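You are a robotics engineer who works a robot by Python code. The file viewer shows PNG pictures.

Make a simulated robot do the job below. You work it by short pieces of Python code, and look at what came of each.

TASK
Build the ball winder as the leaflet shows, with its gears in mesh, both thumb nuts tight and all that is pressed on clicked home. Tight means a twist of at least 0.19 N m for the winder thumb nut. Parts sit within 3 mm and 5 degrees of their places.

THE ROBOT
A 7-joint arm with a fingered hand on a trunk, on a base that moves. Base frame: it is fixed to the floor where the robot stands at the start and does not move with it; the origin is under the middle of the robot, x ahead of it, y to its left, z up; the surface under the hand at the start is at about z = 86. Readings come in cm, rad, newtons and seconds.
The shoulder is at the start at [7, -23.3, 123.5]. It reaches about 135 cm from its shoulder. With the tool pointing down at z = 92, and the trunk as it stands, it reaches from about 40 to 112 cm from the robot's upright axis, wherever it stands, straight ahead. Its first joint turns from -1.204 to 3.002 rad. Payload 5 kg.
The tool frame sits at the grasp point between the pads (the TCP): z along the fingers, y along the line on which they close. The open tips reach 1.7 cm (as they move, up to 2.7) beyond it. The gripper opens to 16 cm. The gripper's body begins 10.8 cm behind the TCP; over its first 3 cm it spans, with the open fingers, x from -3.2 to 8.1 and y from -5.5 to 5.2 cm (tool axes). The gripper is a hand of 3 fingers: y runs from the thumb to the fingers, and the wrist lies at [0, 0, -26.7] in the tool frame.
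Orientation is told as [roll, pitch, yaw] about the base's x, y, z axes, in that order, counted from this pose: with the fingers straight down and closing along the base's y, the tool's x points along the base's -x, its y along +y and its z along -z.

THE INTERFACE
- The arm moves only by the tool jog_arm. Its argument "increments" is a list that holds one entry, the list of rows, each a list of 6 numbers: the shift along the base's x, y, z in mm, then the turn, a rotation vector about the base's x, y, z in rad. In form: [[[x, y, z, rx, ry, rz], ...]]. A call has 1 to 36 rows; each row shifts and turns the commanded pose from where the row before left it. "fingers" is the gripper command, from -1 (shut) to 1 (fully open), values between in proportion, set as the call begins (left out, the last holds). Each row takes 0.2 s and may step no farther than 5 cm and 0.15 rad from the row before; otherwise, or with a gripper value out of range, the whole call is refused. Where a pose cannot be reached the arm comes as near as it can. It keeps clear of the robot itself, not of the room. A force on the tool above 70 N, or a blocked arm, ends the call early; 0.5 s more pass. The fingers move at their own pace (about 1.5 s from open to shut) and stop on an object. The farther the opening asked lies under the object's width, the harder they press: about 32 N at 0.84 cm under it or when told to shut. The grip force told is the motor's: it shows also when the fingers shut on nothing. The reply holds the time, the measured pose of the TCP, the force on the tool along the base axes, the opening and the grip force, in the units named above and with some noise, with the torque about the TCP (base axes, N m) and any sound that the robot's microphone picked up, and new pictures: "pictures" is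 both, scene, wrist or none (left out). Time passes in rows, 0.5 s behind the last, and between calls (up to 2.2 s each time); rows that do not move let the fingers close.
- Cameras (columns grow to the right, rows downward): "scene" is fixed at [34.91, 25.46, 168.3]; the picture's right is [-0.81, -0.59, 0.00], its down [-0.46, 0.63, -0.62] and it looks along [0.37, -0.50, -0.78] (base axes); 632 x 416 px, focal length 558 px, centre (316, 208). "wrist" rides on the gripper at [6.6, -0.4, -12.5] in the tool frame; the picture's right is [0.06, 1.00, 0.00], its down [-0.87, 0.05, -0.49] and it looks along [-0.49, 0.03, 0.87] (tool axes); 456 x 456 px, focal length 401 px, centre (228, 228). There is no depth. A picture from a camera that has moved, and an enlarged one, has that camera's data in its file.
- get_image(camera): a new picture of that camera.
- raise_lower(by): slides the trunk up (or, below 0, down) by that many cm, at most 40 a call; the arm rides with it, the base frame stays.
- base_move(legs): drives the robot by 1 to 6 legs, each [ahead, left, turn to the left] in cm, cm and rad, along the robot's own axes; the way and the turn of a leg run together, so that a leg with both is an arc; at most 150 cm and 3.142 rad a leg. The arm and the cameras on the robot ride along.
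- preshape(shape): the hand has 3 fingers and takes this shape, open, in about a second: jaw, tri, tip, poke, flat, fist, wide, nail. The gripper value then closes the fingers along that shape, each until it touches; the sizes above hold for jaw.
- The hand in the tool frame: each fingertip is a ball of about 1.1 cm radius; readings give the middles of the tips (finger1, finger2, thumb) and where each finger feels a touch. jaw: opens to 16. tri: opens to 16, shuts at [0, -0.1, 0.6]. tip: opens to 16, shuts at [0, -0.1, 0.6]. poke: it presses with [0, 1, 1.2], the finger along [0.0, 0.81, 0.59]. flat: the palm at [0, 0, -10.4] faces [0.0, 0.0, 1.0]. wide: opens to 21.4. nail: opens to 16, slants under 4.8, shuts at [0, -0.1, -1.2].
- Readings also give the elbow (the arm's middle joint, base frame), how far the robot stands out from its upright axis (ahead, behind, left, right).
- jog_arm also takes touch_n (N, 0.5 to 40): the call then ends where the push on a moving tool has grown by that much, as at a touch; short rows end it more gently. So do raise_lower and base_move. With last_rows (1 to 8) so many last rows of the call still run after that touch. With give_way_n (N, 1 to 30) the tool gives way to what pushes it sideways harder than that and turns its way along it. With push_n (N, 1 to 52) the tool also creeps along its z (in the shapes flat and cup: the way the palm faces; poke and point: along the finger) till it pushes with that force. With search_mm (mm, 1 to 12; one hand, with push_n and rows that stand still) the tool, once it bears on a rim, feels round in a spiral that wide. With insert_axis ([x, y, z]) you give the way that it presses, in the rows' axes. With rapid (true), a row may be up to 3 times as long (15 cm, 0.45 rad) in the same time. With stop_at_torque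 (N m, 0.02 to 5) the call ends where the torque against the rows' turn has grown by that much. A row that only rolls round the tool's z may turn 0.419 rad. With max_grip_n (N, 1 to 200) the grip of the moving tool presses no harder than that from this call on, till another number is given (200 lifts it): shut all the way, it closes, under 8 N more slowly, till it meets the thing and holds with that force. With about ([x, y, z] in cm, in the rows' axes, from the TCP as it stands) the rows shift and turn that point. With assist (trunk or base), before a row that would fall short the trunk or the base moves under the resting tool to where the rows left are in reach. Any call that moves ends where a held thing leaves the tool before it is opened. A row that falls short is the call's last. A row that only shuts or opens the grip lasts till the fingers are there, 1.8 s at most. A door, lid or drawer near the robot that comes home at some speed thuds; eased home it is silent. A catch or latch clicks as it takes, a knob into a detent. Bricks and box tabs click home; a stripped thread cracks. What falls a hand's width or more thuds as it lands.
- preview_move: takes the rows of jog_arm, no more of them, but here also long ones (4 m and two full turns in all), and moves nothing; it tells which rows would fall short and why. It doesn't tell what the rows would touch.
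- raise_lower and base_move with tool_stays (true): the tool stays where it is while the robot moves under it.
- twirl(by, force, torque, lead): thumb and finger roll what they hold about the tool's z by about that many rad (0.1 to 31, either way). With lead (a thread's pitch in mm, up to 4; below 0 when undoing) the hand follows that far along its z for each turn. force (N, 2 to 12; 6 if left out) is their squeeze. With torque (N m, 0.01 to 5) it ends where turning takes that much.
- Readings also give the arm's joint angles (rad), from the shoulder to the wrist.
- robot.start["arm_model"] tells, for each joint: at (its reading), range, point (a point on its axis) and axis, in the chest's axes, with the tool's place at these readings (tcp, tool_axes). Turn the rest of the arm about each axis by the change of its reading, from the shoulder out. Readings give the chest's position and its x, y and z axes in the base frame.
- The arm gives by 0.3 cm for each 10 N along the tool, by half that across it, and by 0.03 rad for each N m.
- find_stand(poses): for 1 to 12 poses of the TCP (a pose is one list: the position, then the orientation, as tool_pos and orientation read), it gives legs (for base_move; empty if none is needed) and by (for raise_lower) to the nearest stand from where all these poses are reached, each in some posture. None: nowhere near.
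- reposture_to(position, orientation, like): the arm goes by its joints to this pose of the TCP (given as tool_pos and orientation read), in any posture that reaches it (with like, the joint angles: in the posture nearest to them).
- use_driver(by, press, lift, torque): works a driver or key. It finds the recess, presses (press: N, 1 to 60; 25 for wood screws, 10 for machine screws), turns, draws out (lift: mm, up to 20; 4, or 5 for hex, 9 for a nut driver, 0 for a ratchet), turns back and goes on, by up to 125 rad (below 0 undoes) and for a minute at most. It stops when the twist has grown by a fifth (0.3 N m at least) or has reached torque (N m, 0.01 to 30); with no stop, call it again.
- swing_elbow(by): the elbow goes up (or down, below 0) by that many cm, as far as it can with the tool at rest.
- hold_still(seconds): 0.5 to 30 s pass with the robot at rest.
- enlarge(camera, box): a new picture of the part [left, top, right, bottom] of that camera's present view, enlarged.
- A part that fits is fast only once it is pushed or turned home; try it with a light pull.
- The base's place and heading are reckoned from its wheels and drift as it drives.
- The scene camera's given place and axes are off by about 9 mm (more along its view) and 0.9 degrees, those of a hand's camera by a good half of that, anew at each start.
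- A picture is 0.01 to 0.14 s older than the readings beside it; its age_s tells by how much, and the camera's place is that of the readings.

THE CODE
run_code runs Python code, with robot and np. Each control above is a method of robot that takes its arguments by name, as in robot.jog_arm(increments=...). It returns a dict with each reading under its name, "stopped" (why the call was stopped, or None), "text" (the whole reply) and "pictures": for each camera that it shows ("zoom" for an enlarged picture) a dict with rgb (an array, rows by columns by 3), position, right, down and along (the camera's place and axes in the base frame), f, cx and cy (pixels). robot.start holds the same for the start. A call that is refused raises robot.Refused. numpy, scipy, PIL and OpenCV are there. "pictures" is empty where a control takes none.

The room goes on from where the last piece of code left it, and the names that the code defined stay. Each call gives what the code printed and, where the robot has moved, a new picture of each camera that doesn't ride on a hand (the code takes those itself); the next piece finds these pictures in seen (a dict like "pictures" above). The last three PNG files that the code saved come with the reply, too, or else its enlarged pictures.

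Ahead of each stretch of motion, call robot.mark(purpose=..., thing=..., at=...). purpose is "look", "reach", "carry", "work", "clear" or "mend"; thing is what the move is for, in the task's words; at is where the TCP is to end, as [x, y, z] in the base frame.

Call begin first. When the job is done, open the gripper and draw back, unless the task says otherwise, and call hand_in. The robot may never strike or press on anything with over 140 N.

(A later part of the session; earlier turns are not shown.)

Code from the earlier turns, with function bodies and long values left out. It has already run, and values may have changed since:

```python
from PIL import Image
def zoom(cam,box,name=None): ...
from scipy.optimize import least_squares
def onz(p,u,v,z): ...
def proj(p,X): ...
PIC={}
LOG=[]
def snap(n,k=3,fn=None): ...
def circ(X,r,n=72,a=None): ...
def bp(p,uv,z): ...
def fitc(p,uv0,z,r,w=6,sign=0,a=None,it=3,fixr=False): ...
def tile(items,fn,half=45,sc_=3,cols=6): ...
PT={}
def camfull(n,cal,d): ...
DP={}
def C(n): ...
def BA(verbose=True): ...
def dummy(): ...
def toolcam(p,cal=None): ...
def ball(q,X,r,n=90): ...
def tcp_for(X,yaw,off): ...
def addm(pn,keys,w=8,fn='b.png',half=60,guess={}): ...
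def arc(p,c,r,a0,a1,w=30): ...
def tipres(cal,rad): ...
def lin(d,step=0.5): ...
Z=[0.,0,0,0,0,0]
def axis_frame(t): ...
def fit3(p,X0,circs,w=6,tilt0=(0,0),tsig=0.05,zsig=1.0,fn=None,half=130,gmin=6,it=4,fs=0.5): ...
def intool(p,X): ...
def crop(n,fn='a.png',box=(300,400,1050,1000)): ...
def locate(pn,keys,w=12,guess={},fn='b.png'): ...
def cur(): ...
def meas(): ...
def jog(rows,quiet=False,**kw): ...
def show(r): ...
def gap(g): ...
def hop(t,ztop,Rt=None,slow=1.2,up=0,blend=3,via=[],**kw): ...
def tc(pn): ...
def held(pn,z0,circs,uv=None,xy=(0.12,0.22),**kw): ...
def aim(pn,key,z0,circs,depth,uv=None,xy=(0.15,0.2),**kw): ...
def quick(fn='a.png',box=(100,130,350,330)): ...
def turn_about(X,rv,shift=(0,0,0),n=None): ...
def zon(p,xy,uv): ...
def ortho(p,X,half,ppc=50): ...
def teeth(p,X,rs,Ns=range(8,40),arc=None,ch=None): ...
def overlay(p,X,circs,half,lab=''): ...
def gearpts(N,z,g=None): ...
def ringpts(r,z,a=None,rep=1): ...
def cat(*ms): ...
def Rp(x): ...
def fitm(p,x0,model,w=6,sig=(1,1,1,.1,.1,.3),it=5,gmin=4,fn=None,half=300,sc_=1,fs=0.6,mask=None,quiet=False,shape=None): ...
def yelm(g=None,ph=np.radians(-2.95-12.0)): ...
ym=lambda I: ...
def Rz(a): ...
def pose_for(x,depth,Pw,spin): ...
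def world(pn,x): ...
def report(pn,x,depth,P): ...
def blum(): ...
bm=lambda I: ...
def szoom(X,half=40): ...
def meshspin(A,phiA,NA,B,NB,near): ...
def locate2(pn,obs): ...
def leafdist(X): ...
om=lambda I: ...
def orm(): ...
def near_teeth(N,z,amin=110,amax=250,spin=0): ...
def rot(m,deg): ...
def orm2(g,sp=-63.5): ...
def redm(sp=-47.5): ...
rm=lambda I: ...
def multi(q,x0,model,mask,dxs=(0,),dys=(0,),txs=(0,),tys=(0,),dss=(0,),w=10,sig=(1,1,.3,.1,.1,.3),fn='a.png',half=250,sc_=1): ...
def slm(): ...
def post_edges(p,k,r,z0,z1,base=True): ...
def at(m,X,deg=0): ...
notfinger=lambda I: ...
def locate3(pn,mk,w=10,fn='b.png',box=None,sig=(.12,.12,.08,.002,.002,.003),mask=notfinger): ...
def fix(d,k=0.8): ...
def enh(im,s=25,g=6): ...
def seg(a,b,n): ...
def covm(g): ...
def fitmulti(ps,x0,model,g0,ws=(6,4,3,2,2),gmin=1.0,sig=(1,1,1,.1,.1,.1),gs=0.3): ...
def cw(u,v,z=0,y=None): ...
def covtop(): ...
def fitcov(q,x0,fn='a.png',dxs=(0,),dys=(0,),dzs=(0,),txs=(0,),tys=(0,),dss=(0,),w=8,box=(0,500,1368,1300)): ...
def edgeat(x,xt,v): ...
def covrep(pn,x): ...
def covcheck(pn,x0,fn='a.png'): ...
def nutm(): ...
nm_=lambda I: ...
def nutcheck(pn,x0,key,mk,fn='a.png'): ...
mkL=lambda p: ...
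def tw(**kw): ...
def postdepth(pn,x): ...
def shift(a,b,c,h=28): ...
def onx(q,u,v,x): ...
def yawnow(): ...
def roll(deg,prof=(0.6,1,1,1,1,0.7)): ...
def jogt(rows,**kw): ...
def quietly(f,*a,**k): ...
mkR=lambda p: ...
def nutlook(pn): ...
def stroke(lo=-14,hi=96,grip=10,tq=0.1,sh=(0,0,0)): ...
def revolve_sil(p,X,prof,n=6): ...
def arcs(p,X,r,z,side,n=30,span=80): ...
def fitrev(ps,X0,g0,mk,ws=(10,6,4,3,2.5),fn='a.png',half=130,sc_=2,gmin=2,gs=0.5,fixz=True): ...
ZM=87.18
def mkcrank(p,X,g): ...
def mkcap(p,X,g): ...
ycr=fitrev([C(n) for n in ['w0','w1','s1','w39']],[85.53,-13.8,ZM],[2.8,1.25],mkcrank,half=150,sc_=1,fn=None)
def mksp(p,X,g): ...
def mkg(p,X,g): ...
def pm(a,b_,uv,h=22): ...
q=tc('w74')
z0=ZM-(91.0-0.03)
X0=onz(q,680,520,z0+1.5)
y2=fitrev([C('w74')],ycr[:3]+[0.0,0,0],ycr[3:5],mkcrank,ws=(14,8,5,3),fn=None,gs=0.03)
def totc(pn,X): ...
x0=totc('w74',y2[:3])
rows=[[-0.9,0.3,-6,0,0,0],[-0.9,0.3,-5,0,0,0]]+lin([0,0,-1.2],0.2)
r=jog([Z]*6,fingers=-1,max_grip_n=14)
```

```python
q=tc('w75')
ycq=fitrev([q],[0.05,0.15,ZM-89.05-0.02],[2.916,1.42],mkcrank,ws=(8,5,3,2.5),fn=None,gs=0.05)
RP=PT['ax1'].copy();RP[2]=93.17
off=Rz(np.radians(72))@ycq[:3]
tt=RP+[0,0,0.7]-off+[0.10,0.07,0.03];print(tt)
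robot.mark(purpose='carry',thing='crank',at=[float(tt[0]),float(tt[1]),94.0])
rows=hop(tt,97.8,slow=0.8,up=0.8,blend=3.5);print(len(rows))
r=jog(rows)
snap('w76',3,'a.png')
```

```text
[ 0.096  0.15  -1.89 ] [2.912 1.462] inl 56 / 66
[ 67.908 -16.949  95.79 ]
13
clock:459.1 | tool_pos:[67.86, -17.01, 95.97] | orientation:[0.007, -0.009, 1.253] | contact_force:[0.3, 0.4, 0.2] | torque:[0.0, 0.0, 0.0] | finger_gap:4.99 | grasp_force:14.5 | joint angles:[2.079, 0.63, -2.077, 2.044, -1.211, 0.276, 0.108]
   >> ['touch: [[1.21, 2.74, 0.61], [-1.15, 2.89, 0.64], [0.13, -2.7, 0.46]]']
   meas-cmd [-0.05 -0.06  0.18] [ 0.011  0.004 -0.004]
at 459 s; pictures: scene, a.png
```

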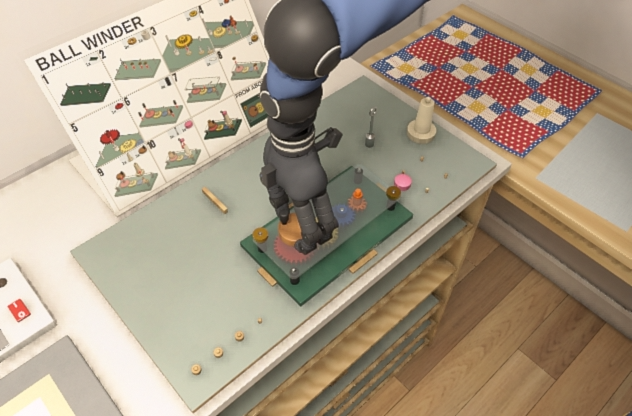

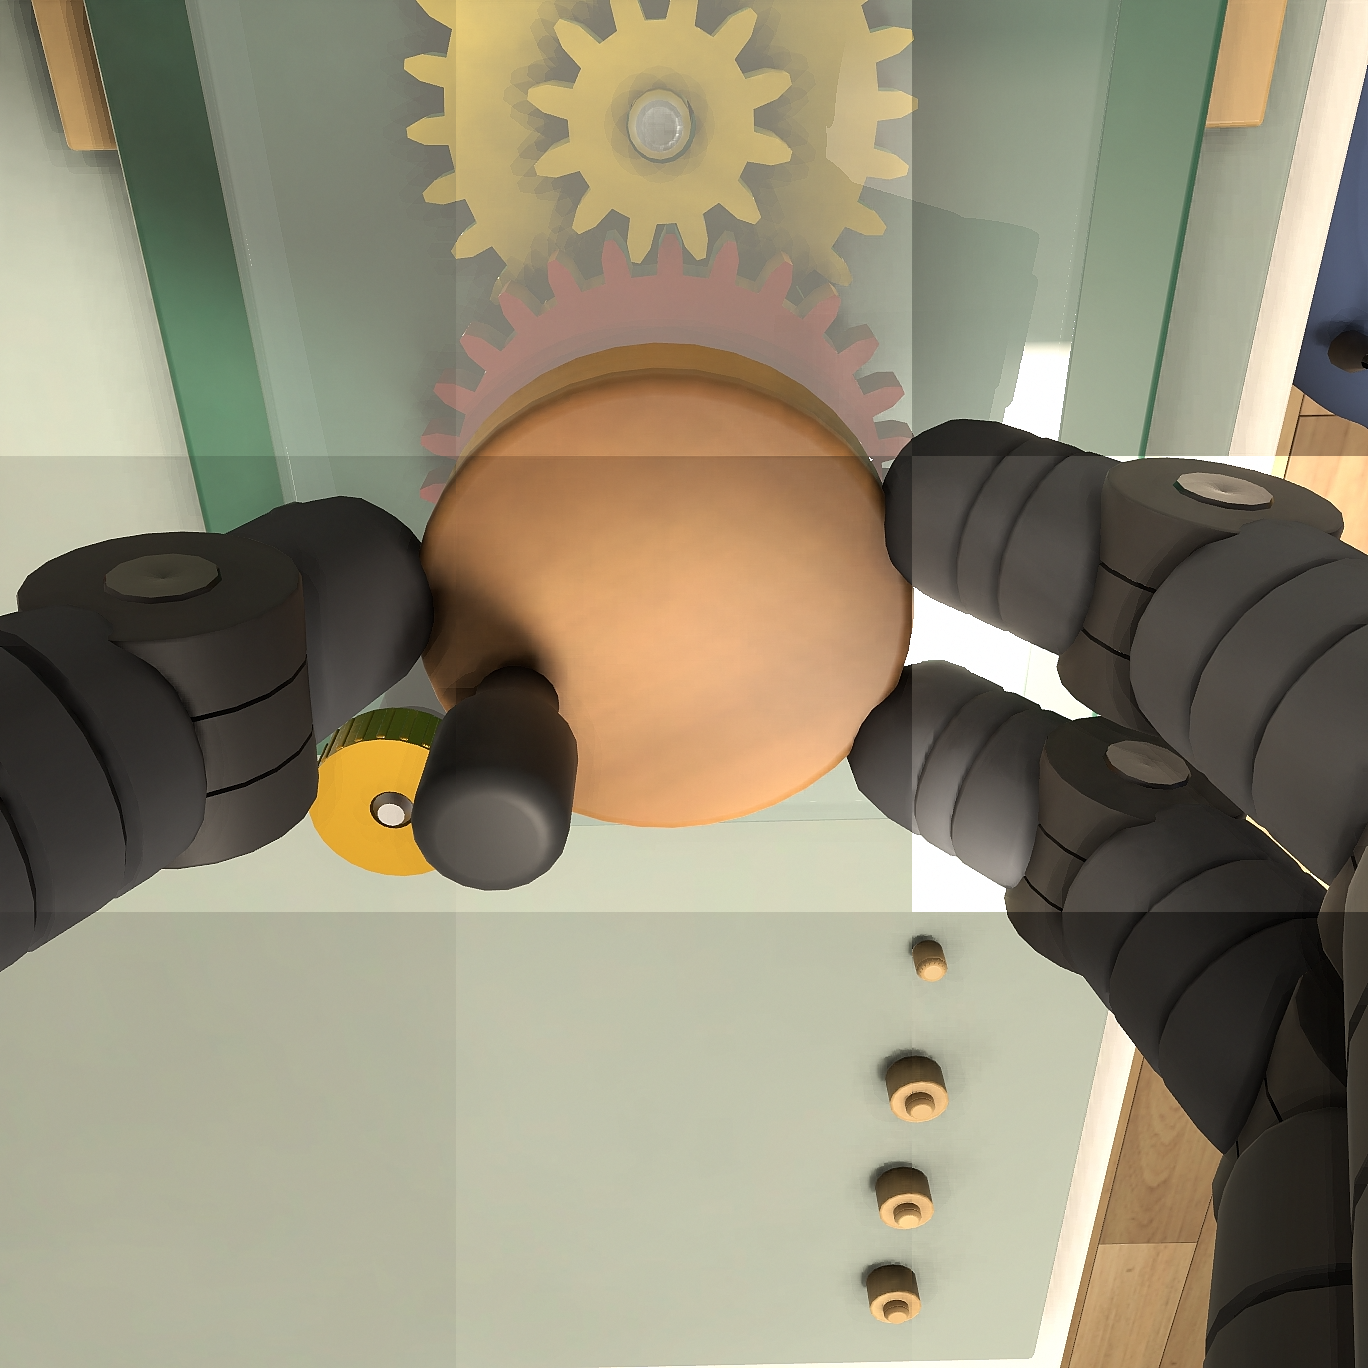

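```python
DP['w76']=np.zeros(6);p=C('w76');obs=[];items=[]
for k,uv,r_,sg in [('ax2',(659,124),0.27,0),('pBL',(391,814),0.2,-1)]:
    X,rr,e,c=fitc(p,uv,PT[k][2],r_,w=4,sign=sg);print(k,X,rr,e,c,(X-PT[k]).round(3));obs.append((k,c,1.0));items.append((p,c,[proj(p,circ(X,rr,24))],k))
obs.append(('matFL',np.array([1035.,1357.]),3.0))
p=locate2('w76',obs)
items.append((p,proj(p,PT['matFL']),[proj(p,circ(PT['matFL'],0.05,8))],'mat'))
tile(items,'b.png',half=60,sc_=3,cols=3)
q=tc('w76');ycq=fitrev([q],ycq[:3],ycq[3:],mkcrank,ws=(5,3,2.5),fn='a.png',half=300,sc_=1,gs=0.05)
x=np.r_[ycq[:3],0,0,0];d,axs,sp,B=report('w76',x,0,RP)
# red gear teeth as a cross-check
print('red tips',[np.linalg.norm(onz(p,u,v,90.75)[:2]-RP[:2]).round(2) for u,v in [(421,492),(422,440),(435,385),(461,338),(668,236),(730,241),(790,259),(878,328),(901,380)]])
```

```text
ax2 [ 66.72  -21.923  91.218] 0.26061446820512213 0.4604422914972627 [656.84  124.362] [ 0.168 -0.118  0.   ]
pBL [ 72.83  -14.022  93.235] 0.19868143400083516 0.12052642001013099 [391.073 814.841] [ 0.107 -0.073  0.   ]
locate w76 [-0.001  0.001 -0.004 -0.13   0.107 -0.002] {'ax2': [1.4, 0.4], 'pBL': [-1.4, -0.2], 'matFL': [0.9, -3.2]}
[ 0.084  0.147 -1.89 ] [2.905 1.476] inl 58 / 66
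axis [ 0.005 -0.012  1.   ] spin 71.69 mouth [ 67.712 -16.993  93.912] pin-mouth [-0.017  0.112 -0.742]
red tips [np.float64(3.69), np.float64(3.68), np.float64(3.7), np.float64(3.69), np.float64(3.65), np.float64(3.69), np.float64(3.75), np.float64(3.82), np.float64(3.74)]
at 459 s; pictures: b.png, a.png
```

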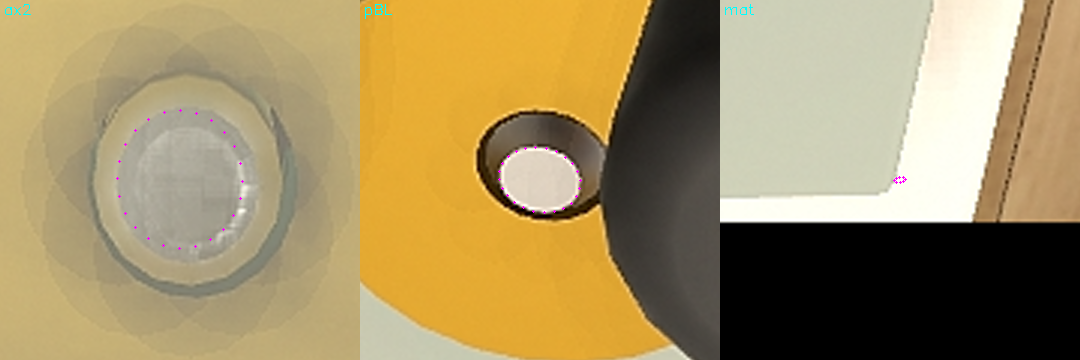

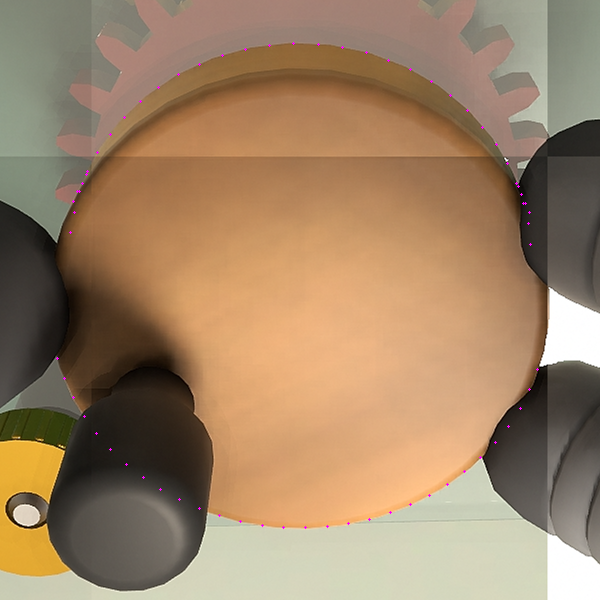

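```python
c=np.array([-0.02,0.13])
rows=[[c[0]*5,c[1]*5,-2,0,0,0],[c[0]*5,c[1]*5,-2,0,0,0]]+lin([0,0,-1.6],0.16)
r=jog(rows,touch_n=4)
print(r['text'])
snap('w77',3,'a.png')
```

```text
clock:461.1 | tool_pos:[67.94, -16.83, 94.94] | orientation:[0.007, -0.009, 1.253] | contact_force:[-0.1, 0.5, 0.2] | torque:[0.03, 0.03, 0.0] | finger_gap:4.99 | grasp_force:13.7 | joint angles:[2.065, 0.627, -2.075, 2.044, -1.208, 0.262, 0.113]
   >> ['touch: [[1.2, 2.73, 0.62], [-1.12, 2.91, 0.6], [0.06, -2.73, 0.57]]', "stopped in row 7: the force on the tool changed by as much as was asked; the commanded pose now lies on the row's line, as far along as the tool got"]
   meas-cmd [ 0.05 -0.01  0.  ] [ 0.011  0.004 -0.004]
clock: 461.1
tool_pos: [67.94, -16.83, 94.94]
orientation: [0.007, -0.009, 1.253]
contact_force: [-0.1, 0.5, 0.2]
torque: [0.03, 0.03, 0.0]
finger_gap: 4.99
grasp_force: 13.7
shape: tip
fingertips: [[1.46, 3.44, 0.66], [-1.48, 3.57, 0.62], [0.01, -3.51, 0.4]]
touch: [[1.2, 2.73, 0.62], [-1.12, 2.91, 0.6], [0.06, -2.73, 0.57]]
joint angles: [2.065, 0.627, -2.075, 2.044, -1.208, 0.262, 0.113]
elbow: [49.52, -53.28, 144.73]
joints allow a turn about the tool's z of: [2.793, -3.142]
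trunk travel left (down, up): [-62.7, 31.3]
robot x, y, heading: [-0.16, -0.33, 0.001]
stands out: [76.5, 28.0, 28.0, 63.5]
chest position: [0.51, -0.36, 123.53]
chest axes: [[1.0, 0.0, -0.0045], [0.0, 1.0, 0.0037], [0.0045, -0.0037, 1.0]]
stopped in row 7: the force on the tool changed by as much as was asked; the commanded pose now lies on the row's line, as far along as the tool got
at 461 s; pictures: scene, a.png
```

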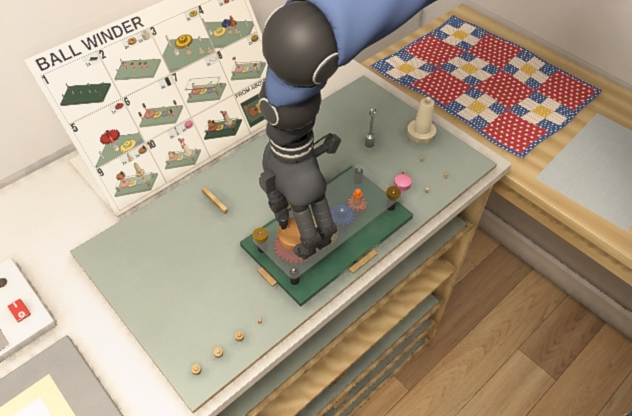

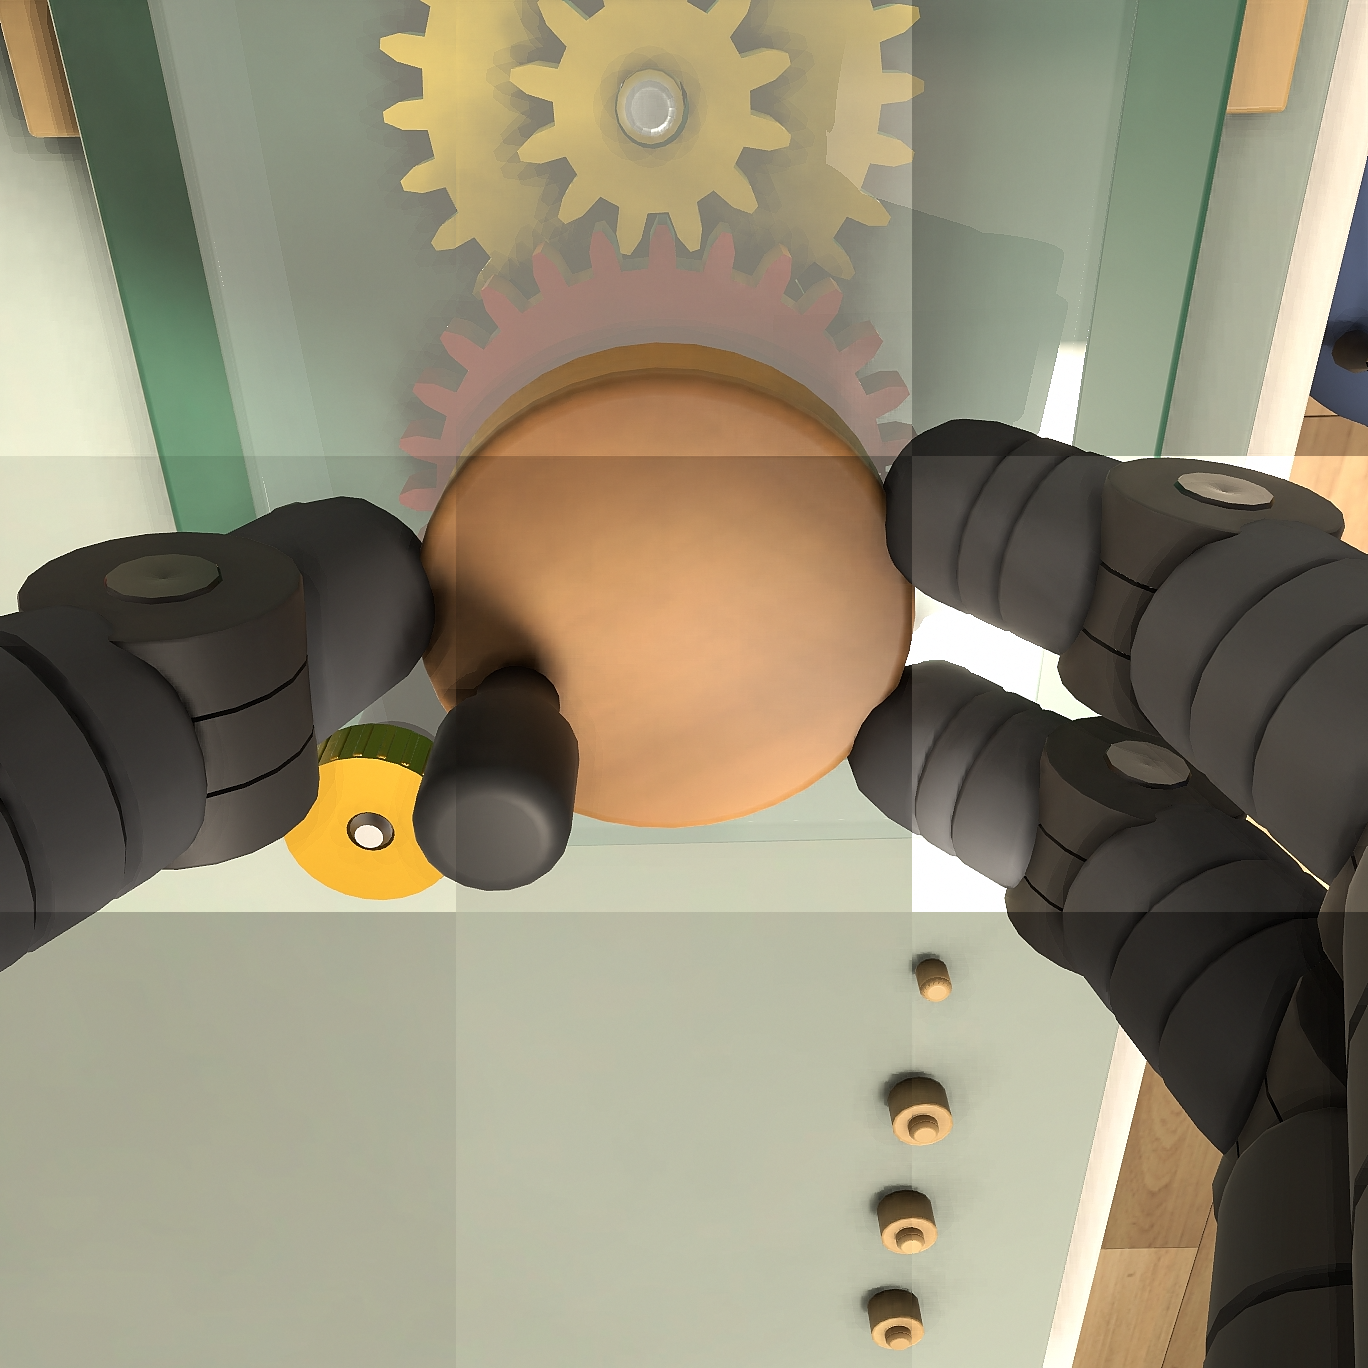

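```python
def loc(pn,L,extra=[],fn='b.png'):
    DP[pn]=np.zeros(6);p=C(pn);obs=[];items=[]
    for k,uv,r_,sg in L:
        if r_:
            X,rr,e,c=fitc(p,uv,PT[k][2],r_,w=3,sign=sg)
        else: c=np.array(uv,float);X=onz(p,*c,PT[k][2]);rr=0.1;e=0
        print(k,round(rr,2),round(e,2),c,(X-PT[k]).round(3));obs.append((k,c,1.0));items.append((p,c,[proj(p,circ(X,rr,24))],k))
    p=locate2(pn,obs+extra)
    if fn:tile(items,fn,half=50,sc_=3,cols=4)
    return p
p=loc('w77',[('ax2',(650,106),0.33,0),('pBL',(369,836),0.2,-1)])
x=np.r_[ycq[:3],0,0,0];d,axs,sp,B=report('w77',x,0,RP)
tips=[(400,501),(400,443),(414,386),(442,336),(483,288),(537,254),(598,232),(661,223),(725,229),(787,251),(838,285),(879,327),(904,377)]
Q=np.array([onz(p,u,v,90.75)[:2] for u,v in tips]);s=least_squares(lambda x:np.linalg.norm(Q-x[:2],axis=1)-x[2],[*RP[:2],3.7]);print(s.x,s.x[:2]-B[:2],s.fun.round(2))
```

```text
ax2 0.3 0.21 [650.612 108.268] [ 0.026 -0.007  0.   ]
pBL 0.2 0.03 [368.94  836.588] [0.024 0.065 0.   ]
locate w77 [ 0.     0.001 -0.003 -0.004  0.001 -0.061] {'ax2': [0.5, 0.4], 'pBL': [-0.6, -0.6]}
axis [ 0.005 -0.012  1.   ] spin 71.83 mouth [ 67.687 -16.733  93.051] pin-mouth [ 0.009 -0.149  0.119]
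[ 67.683 -16.837   3.749] [-0.004 -0.104] [ 0.    0.    0.01 -0.01  0.01 -0.02 -0.02 -0.    0.01  0.02  0.01  0.02 -0.03]
at 461 s; pictures: b.png
```

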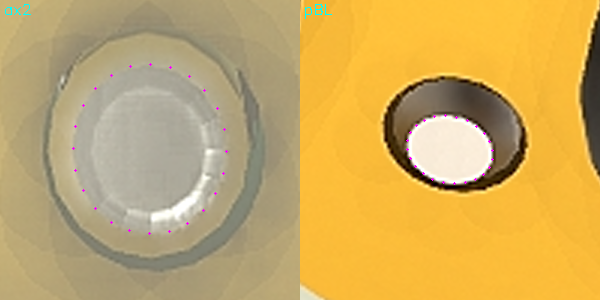

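```python
robot.mark(purpose='work',thing='crank',at=[67.92,-16.93,94.05])
rows=[[-0.1,-1.0,-0.3,0,0,0]]+lin([0,0,-1.1],0.14)
r=jog(rows,touch_n=8,max_grip_n=22)
print([l for l in r['text'].split('\n') if 'sound' in l or 'hear' in l or 'click' in l])
quick()
```

```text
clock:463.2 | tool_pos:[67.88, -16.75, 94.04] | orientation:[0.006, -0.01, 1.254] | contact_force:[1.1, -1.9, 7.4] | torque:[-0.04, 0.02, 0.01] | finger_gap:4.88 | grasp_force:21.8 | joint angles:[2.051, 0.627, -2.079, 2.044, -1.203, 0.248, 0.112]
   >> ['touch: [[1.2, 2.83, 0.53], [-1.08, 2.78, 0.68], [0.1, -2.68, 0.44]]']
   meas-cmd [0.   0.17 0.23] [ 0.011  0.003 -0.003]
[]
at 463 s; pictures: scene, a.png
```

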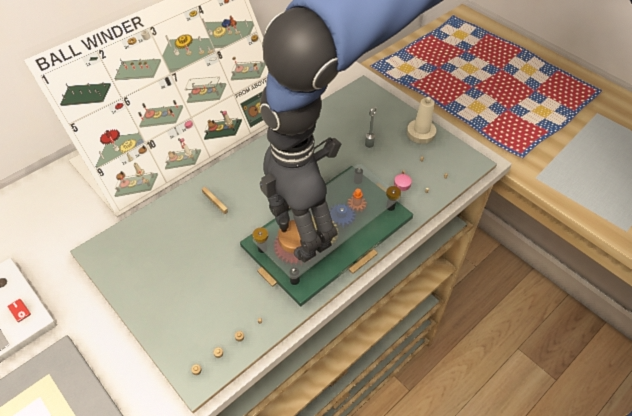

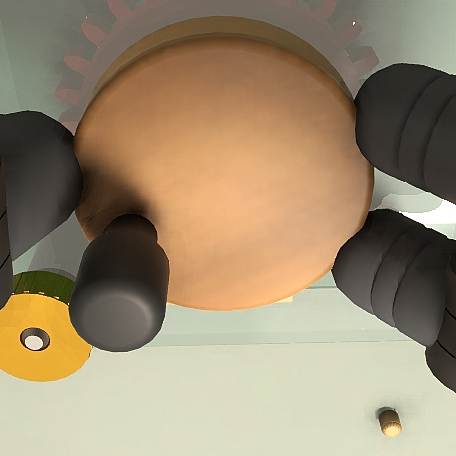

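```python
def snd(r): return [l for l in r['text'].split('\n') if any(w in l for w in('sound','hear','click','thud','crack'))]
snap('w78',3);q=tc('w78');y=fitrev([q],ycq[:3],[2.905,1.476],mkcrank,ws=(8,5,3,2.5),fn=None,gs=0.003,fixz=False)
r=jog([[0,-0.4,-1,0,0,0]]+lin([0,0,-0.4],0.1)+[Z],touch_n=16)
print(snd(r));quick()
```

```text
[ 0.052  0.147 -1.86 ] [2.905 1.476] inl 55 / 67
clock:465.3 | tool_pos:[68.08, -16.48, 93.73] | orientation:[0.009, -0.012, 1.253] | contact_force:[3.2, 6.3, -3.2] | torque:[-0.22, 0.07, 0.02] | finger_gap:4.03 | grasp_force:22.5 | joint angles:[2.044, 0.625, -2.077, 2.042, -1.199, 0.244, 0.112]
   >> ['touch: [[1.36, 2.72, 0.59], [-1.24, 2.27, 0.56], [0.1, -2.46, 0.21]]', 'heard: snap', "stopped in row 6: the force on the tool changed by as much as was asked; the commanded pose now lies on the row's line, as far along as the tool got"]
   meas-cmd [ 0.2   0.44 -0.08] [ 0.014  0.005 -0.004]
['heard: snap']
at 466 s; pictures: scene, a.png
```

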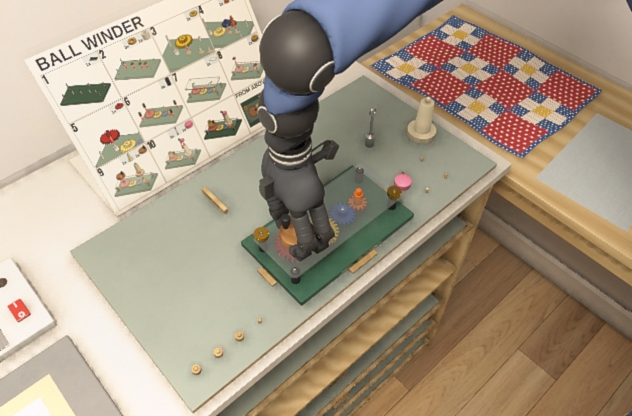

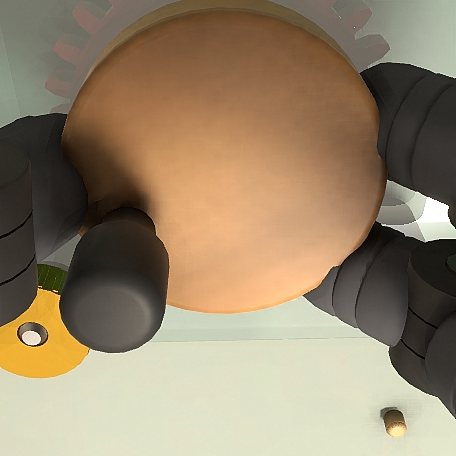

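```python
print(r['text'])
snap('w79',3,'a.png')
s=C('s8');uv=proj(s,RP)/4;print(uv)
zoom('scene',(int(uv[0]-55),int(uv[1]-45),int(uv[0]+55),int(uv[1]+45)),'b.png')
```

```text
clock: 465.3
tool_pos: [68.08, -16.48, 93.73]
orientation: [0.009, -0.012, 1.253]
contact_force: [3.2, 6.3, -3.2]
torque: [-0.22, 0.07, 0.02]
finger_gap: 4.03
grasp_force: 22.5
shape: tip
fingertips: [[1.48, 3.22, 0.6], [-1.48, 2.61, 0.42], [0.0, -3.14, 0.44]]
touch: [[1.36, 2.72, 0.59], [-1.24, 2.27, 0.56], [0.1, -2.46, 0.21]]
joint angles: [2.044, 0.625, -2.077, 2.042, -1.199, 0.244, 0.112]
elbow: [49.99, -53.65, 143.67]
joints allow a turn about the tool's z of: [2.793, -3.142]
trunk travel left (down, up): [-62.6, 31.4]
robot x, y, heading: [-0.16, -0.33, 0.001]
stands out: [76.4, 28.0, 28.0, 63.4]
chest position: [0.58, -0.31, 123.43]
chest axes: [[1.0, 0.0002, -0.0048], [-0.0001, 1.0, 0.003], [0.0048, -0.003, 1.0]]
heard: snap
stopped in row 6: the force on the tool changed by as much as was asked; the commanded pose now lies on the row's line, as far along as the tool got
[295.66 235.73]
at 466 s; pictures: a.png, b.png
```

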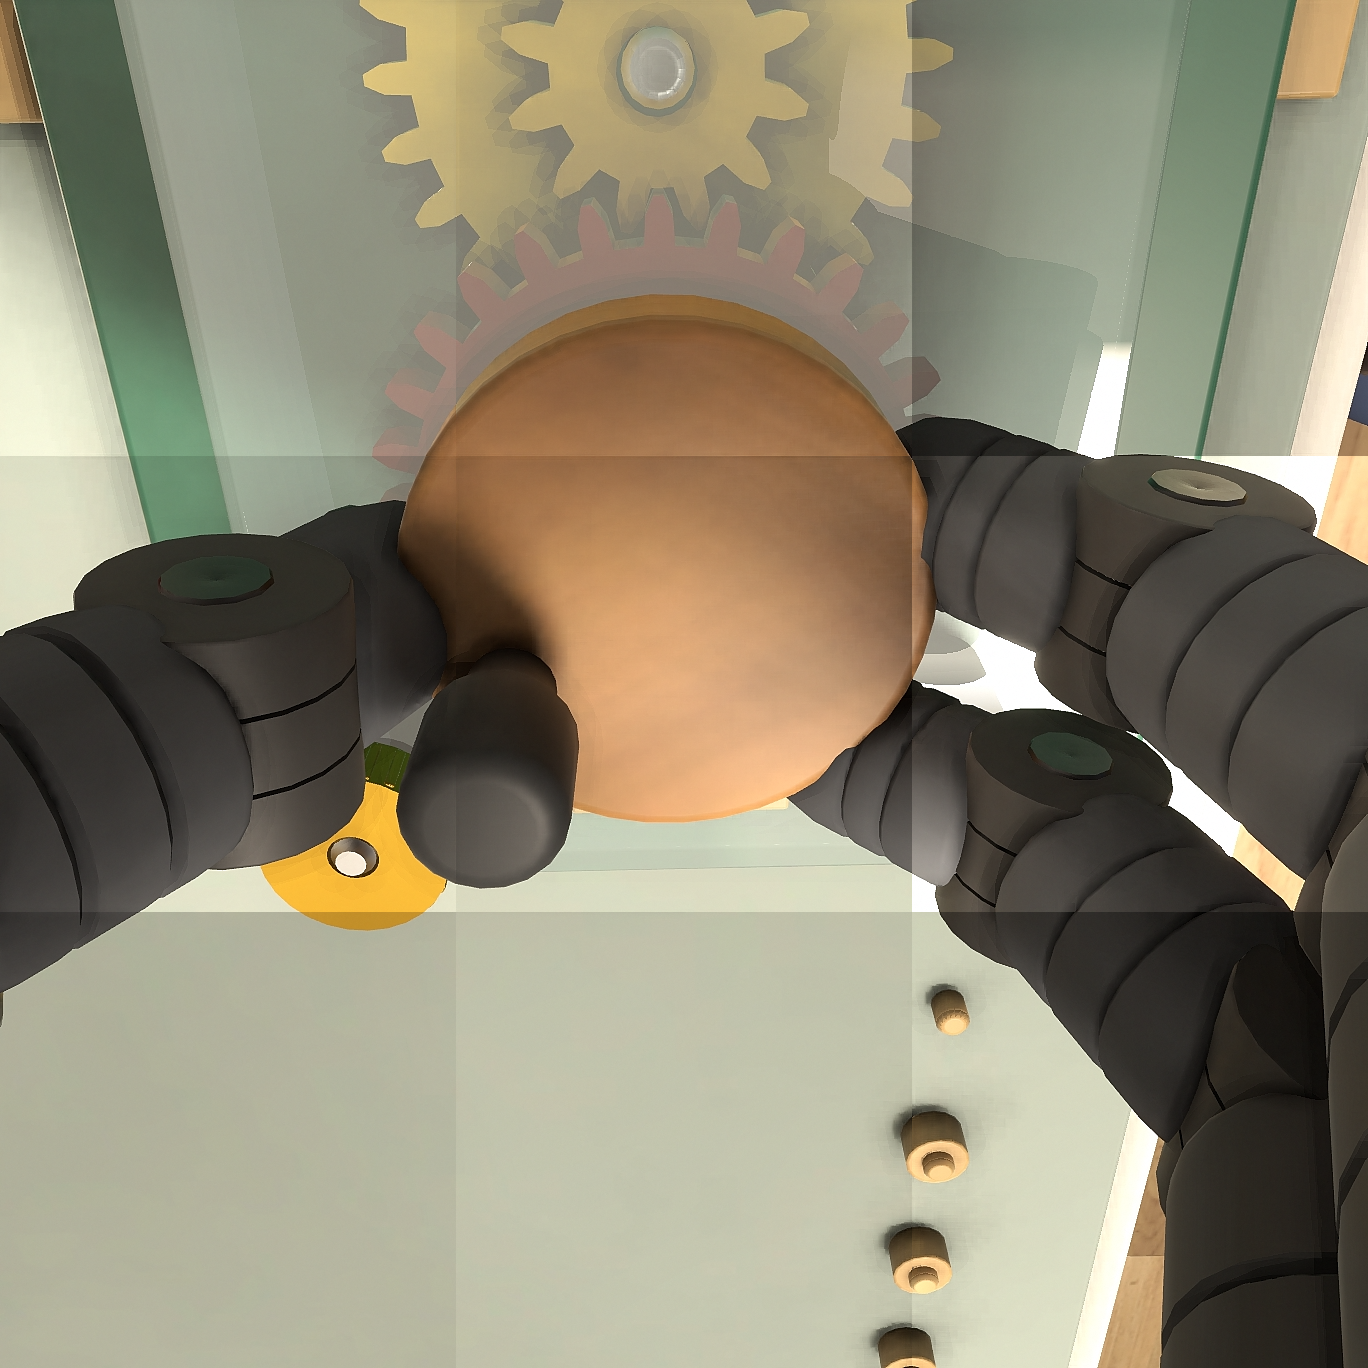

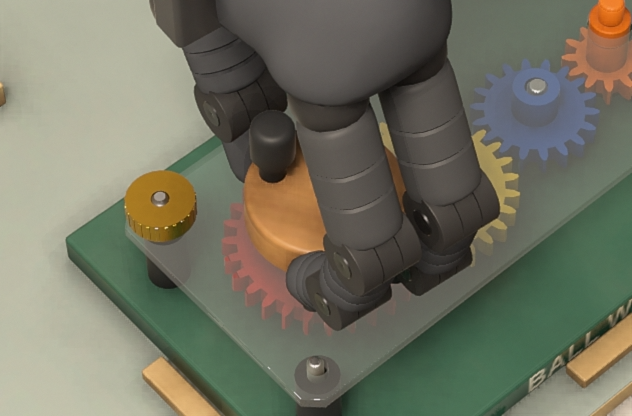

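```python
q=tc('w79')
X0=onz(q,667,560,0.5);print(X0)
y=fitrev([q],[X0[0],X0[1],-0.95],[2.905,1.476],mkcrank,ws=(16,10,6,4,3,2.5),fn='a.png',half=330,sc_=1,gs=0.003,fixz=False)
p=loc('w79',[('ax2',(657,66),0.33,0),('pBL',(350,863),0.2,-1)],fn=None)
d,axs,sp,B=report('w79',np.r_[y[:3],0,0,0],0,RP)
tips=[(373,447),(386,384),(416,322),(462,268),(519,229),(588,202),(659,193),(731,202),(799,223),(859,262),(907,312),(938,372)]
def res(x):
    Q=np.array([onz(p,u,v,x[2])[:2] for u,v in tips]);return np.linalg.norm(Q-x[:2],axis=1)-3.749
s=least_squares(res,[*RP[:2],91.0]);print(s.x,s.fun.round(2))
```

```text
[-1.162  0.11   0.5  ]
[-1.191  0.173 -0.618] [2.905 1.476] inl 18 / 28
ax2 0.31 0.59 [657.618  67.18 ] [ 0.037 -0.104  0.   ]
pBL 0.2 0.23 [350.833 863.734] [ 0.018 -0.047  0.   ]
locate w79 [ 0.     0.001 -0.003 -0.013  0.094 -0.033] {'ax2': [0.6, 0.4], 'pBL': [-0.7, -0.5]}
axis [ 0.006 -0.011  1.   ] spin 71.86 mouth [ 67.485 -17.498  93.082] pin-mouth [0.21  0.616 0.088]
[ 67.72  -16.929  91.11 ] [-0.01 -0.    0.01  0.01  0.    0.   -0.   -0.02  0.01  0.01  0.01 -0.01]
at 466 s; pictures: a.png
```

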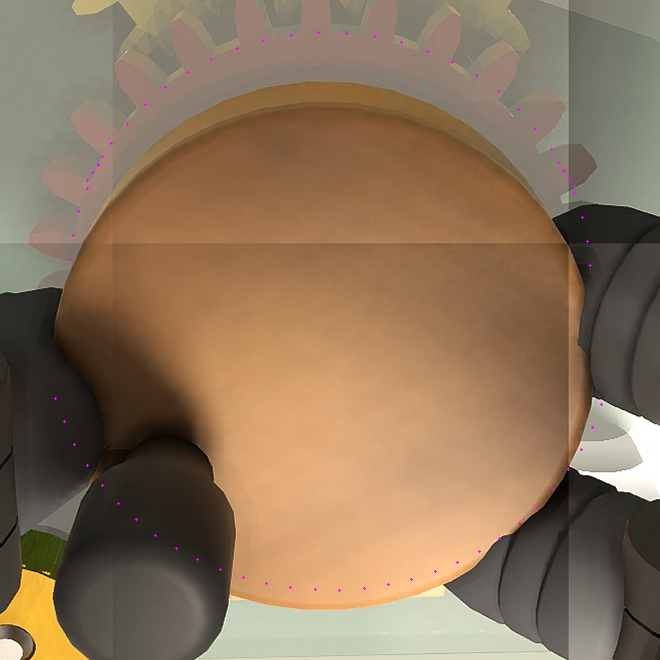

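```python
pts=[(667,294),(560,314),(470,388),(790,327),(850,380),(667,822),(600,815),(760,806),(934,600),(400,535)]
for z0 in (-1.2,-0.9):
    y=fitrev([q],[-0.55,0.16,z0],[2.905,1.476],mkcrank,ws=(12,8,5,3,2.5),fn='a.png',half=330,sc_=1,gs=0.003,fixz=False)
    d,axs,sp,B=report('w79',np.r_[y[:3],0,0,0],0,RP)
```

```text
[-0.626  0.147 -1.023] [2.905 1.476] inl 49 / 63
axis [ 0.006 -0.011  1.   ] spin 71.86 mouth [ 67.683 -16.965  92.682] pin-mouth [0.012 0.083 0.488]
[-0.627  0.147 -1.021] [2.905 1.476] inl 49 / 63
axis [ 0.006 -0.011  1.   ] spin 71.86 mouth [ 67.683 -16.965  92.683] pin-mouth [0.012 0.084 0.487]
at 466 s; pictures: a.png
```

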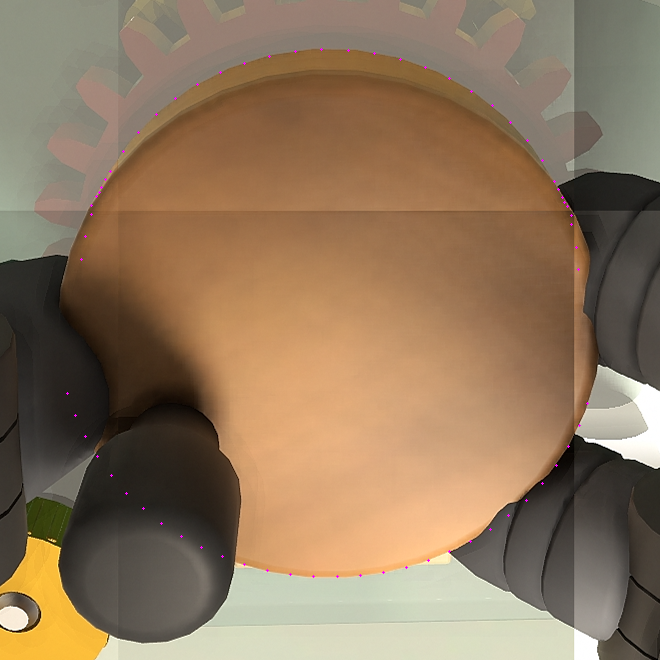

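```python
robot.mark(purpose='mend',thing='crank',at=[67.9,-16.85,94.15])
r=jog([Z,Z]+lin([0.02,0.05,0.35],0.12)+[Z],fingers=gap(6.0),max_grip_n=14)
print(snd(r));snap('w80',3,'a.png')
q=tc('w80')
y=fitrev([q],[0.0,0.15,-1.95],[2.905,1.476],mkcrank,ws=(16,12,8,5,3,2.5),fn='b.png',half=330,sc_=1,gs=0.003,fixz=False)
```

```text
clock:468.5 | tool_pos:[68.07, -16.85, 93.97] | orientation:[0.005, -0.008, 1.252] | contact_force:[0.5, 0.2, 0.3] | torque:[0.04, 0.01, -0.04] | finger_gap:6.02 | grasp_force:0.0 | joint angles:[2.047, 0.625, -2.075, 2.04, -1.204, 0.248, 0.11]
   >> ['heard: pop']
   meas-cmd [ 0.17  0.02 -0.19] [ 0.009  0.002 -0.005]
['heard: pop']
[ 0.017  0.15  -1.989] [2.905 1.476] inl 28 / 58
at 469 s; pictures: scene, a.png, b.png
```

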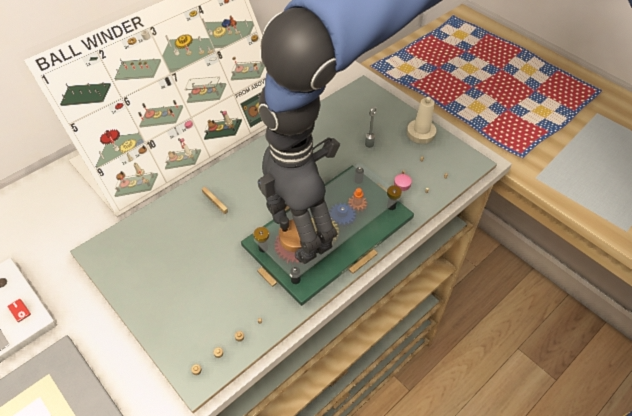

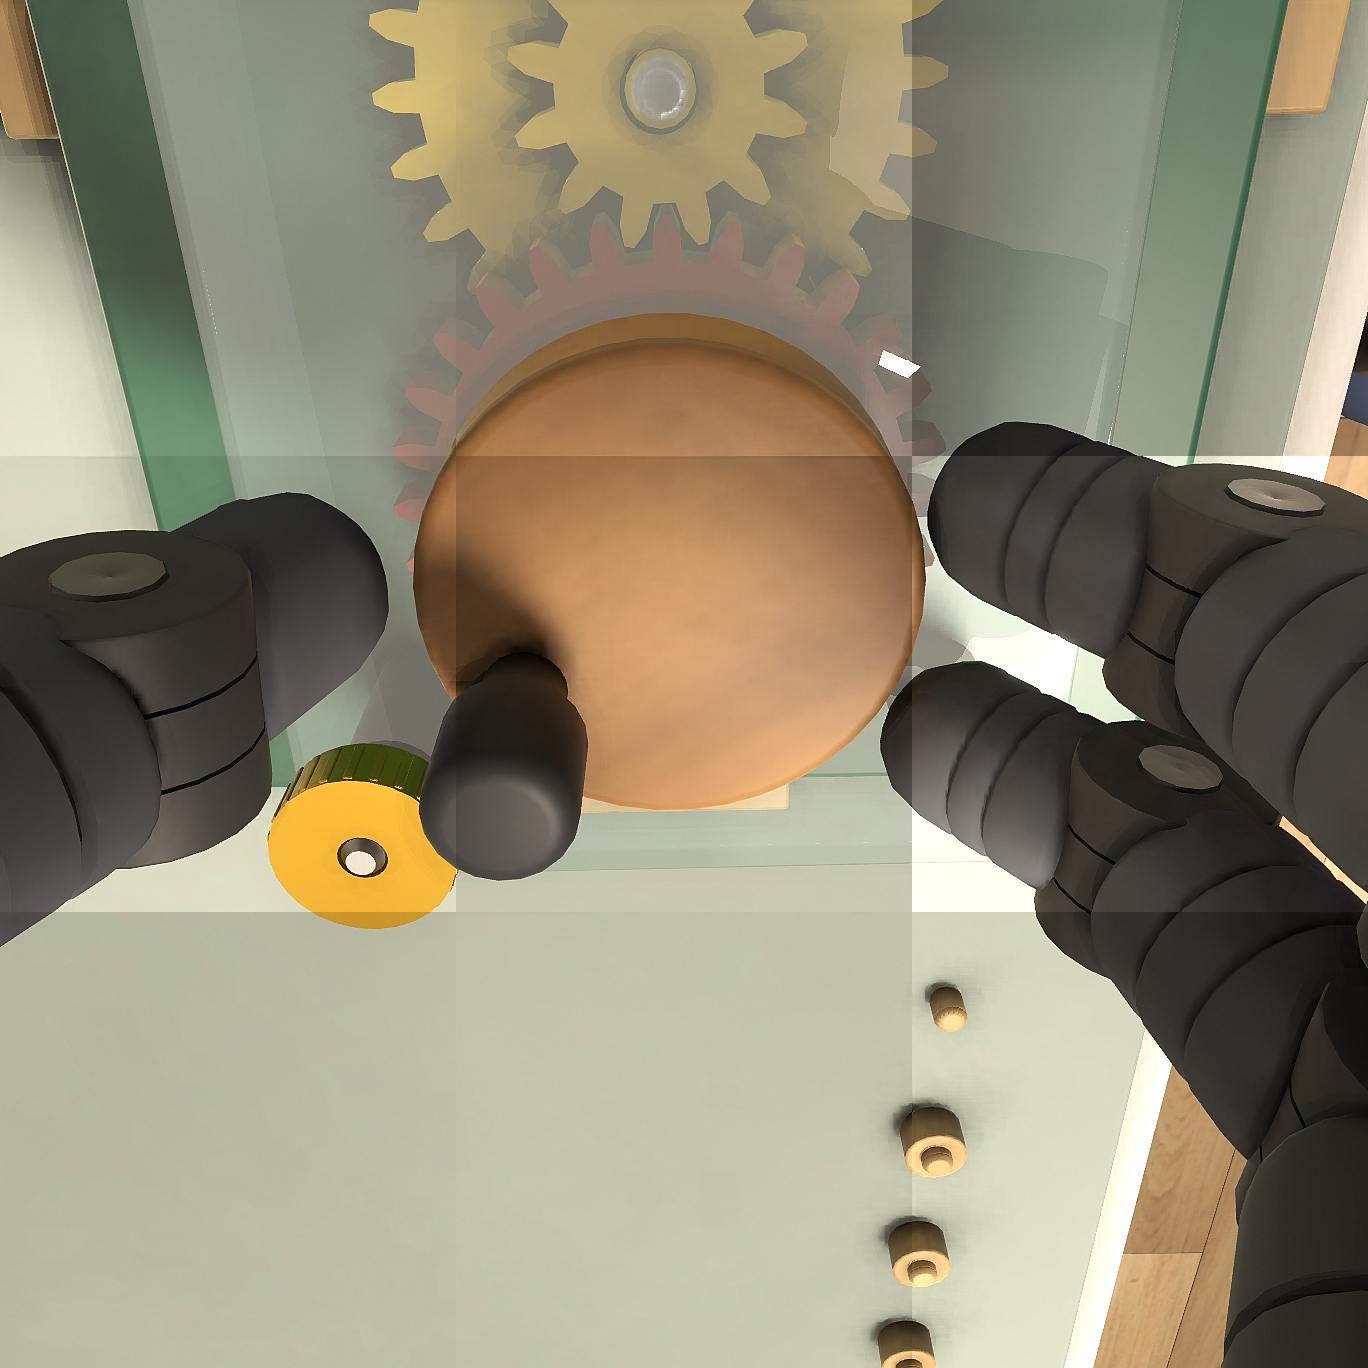

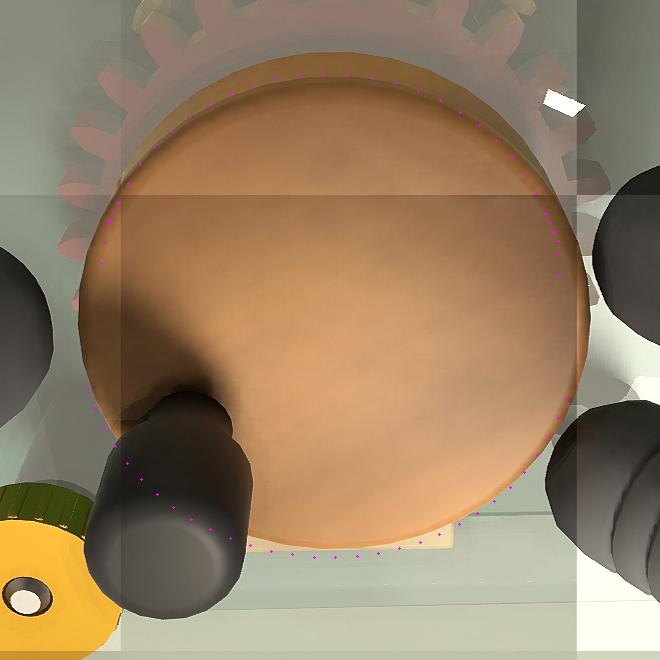

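```python
y=fitrev([q],[-0.35,0.18,-1.55],[2.905,1.476],mkcrank,ws=(12,8,5,3,2.5),fn='b.png',half=330,sc_=1,gs=0.003,fixz=False)
p=loc('w80',[('ax2',(660,88),0.33,0),('pBL',(360,862),0.2,-1)],fn=None)
d,axs,sp,B=report('w80',np.r_[y[:3],0,0,0],0,RP)
tips=[(394,511),(393,450),(406,390),(435,335),(478,283),(534,245),(598,223),(666,215),(735,222),(798,240),(852,277),(931,385),(945,446)]
s=least_squares(res,[*RP[:2],91.0]);print(s.x,s.fun.round(2))
q8=tc('w78');y8=fitrev([q8],[0.05,0.147,-1.86],[2.905,1.476],mkcrank,ws=(5,3,2.5),fn=None,gs=0.003,fixz=False)
Image.fromarray(PIC['w78']['rgb']).save('a.png')
```

```text
[-0.29   0.19  -1.747] [2.905 1.476] inl 57 / 67
ax2 0.32 0.66 [660.22  87.7 ] [-0.088 -0.285  0.   ]
pBL 0.2 0.02 [360.716 863.283] [-0.018 -0.128  0.   ]
locate w80 [ 0.     0.001 -0.002  0.106  0.282 -0.184] {'ax2': [0.3, 0.9], 'pBL': [-0.5, -0.9]}
axis [ 0.005 -0.012  1.   ] spin 71.77 mouth [ 67.715 -16.844  92.259] pin-mouth [-0.02  -0.038  0.911]
[ 67.72  -16.813  90.636] [-0.   -0.    0.01 -0.    0.02  0.01 -0.01 -0.02 -0.02  0.03  0.01  0.01 -0.01]
[ 0.052  0.147 -1.86 ] [2.905 1.476] inl 57 / 67
at 469 s; pictures: b.png, a.png
```

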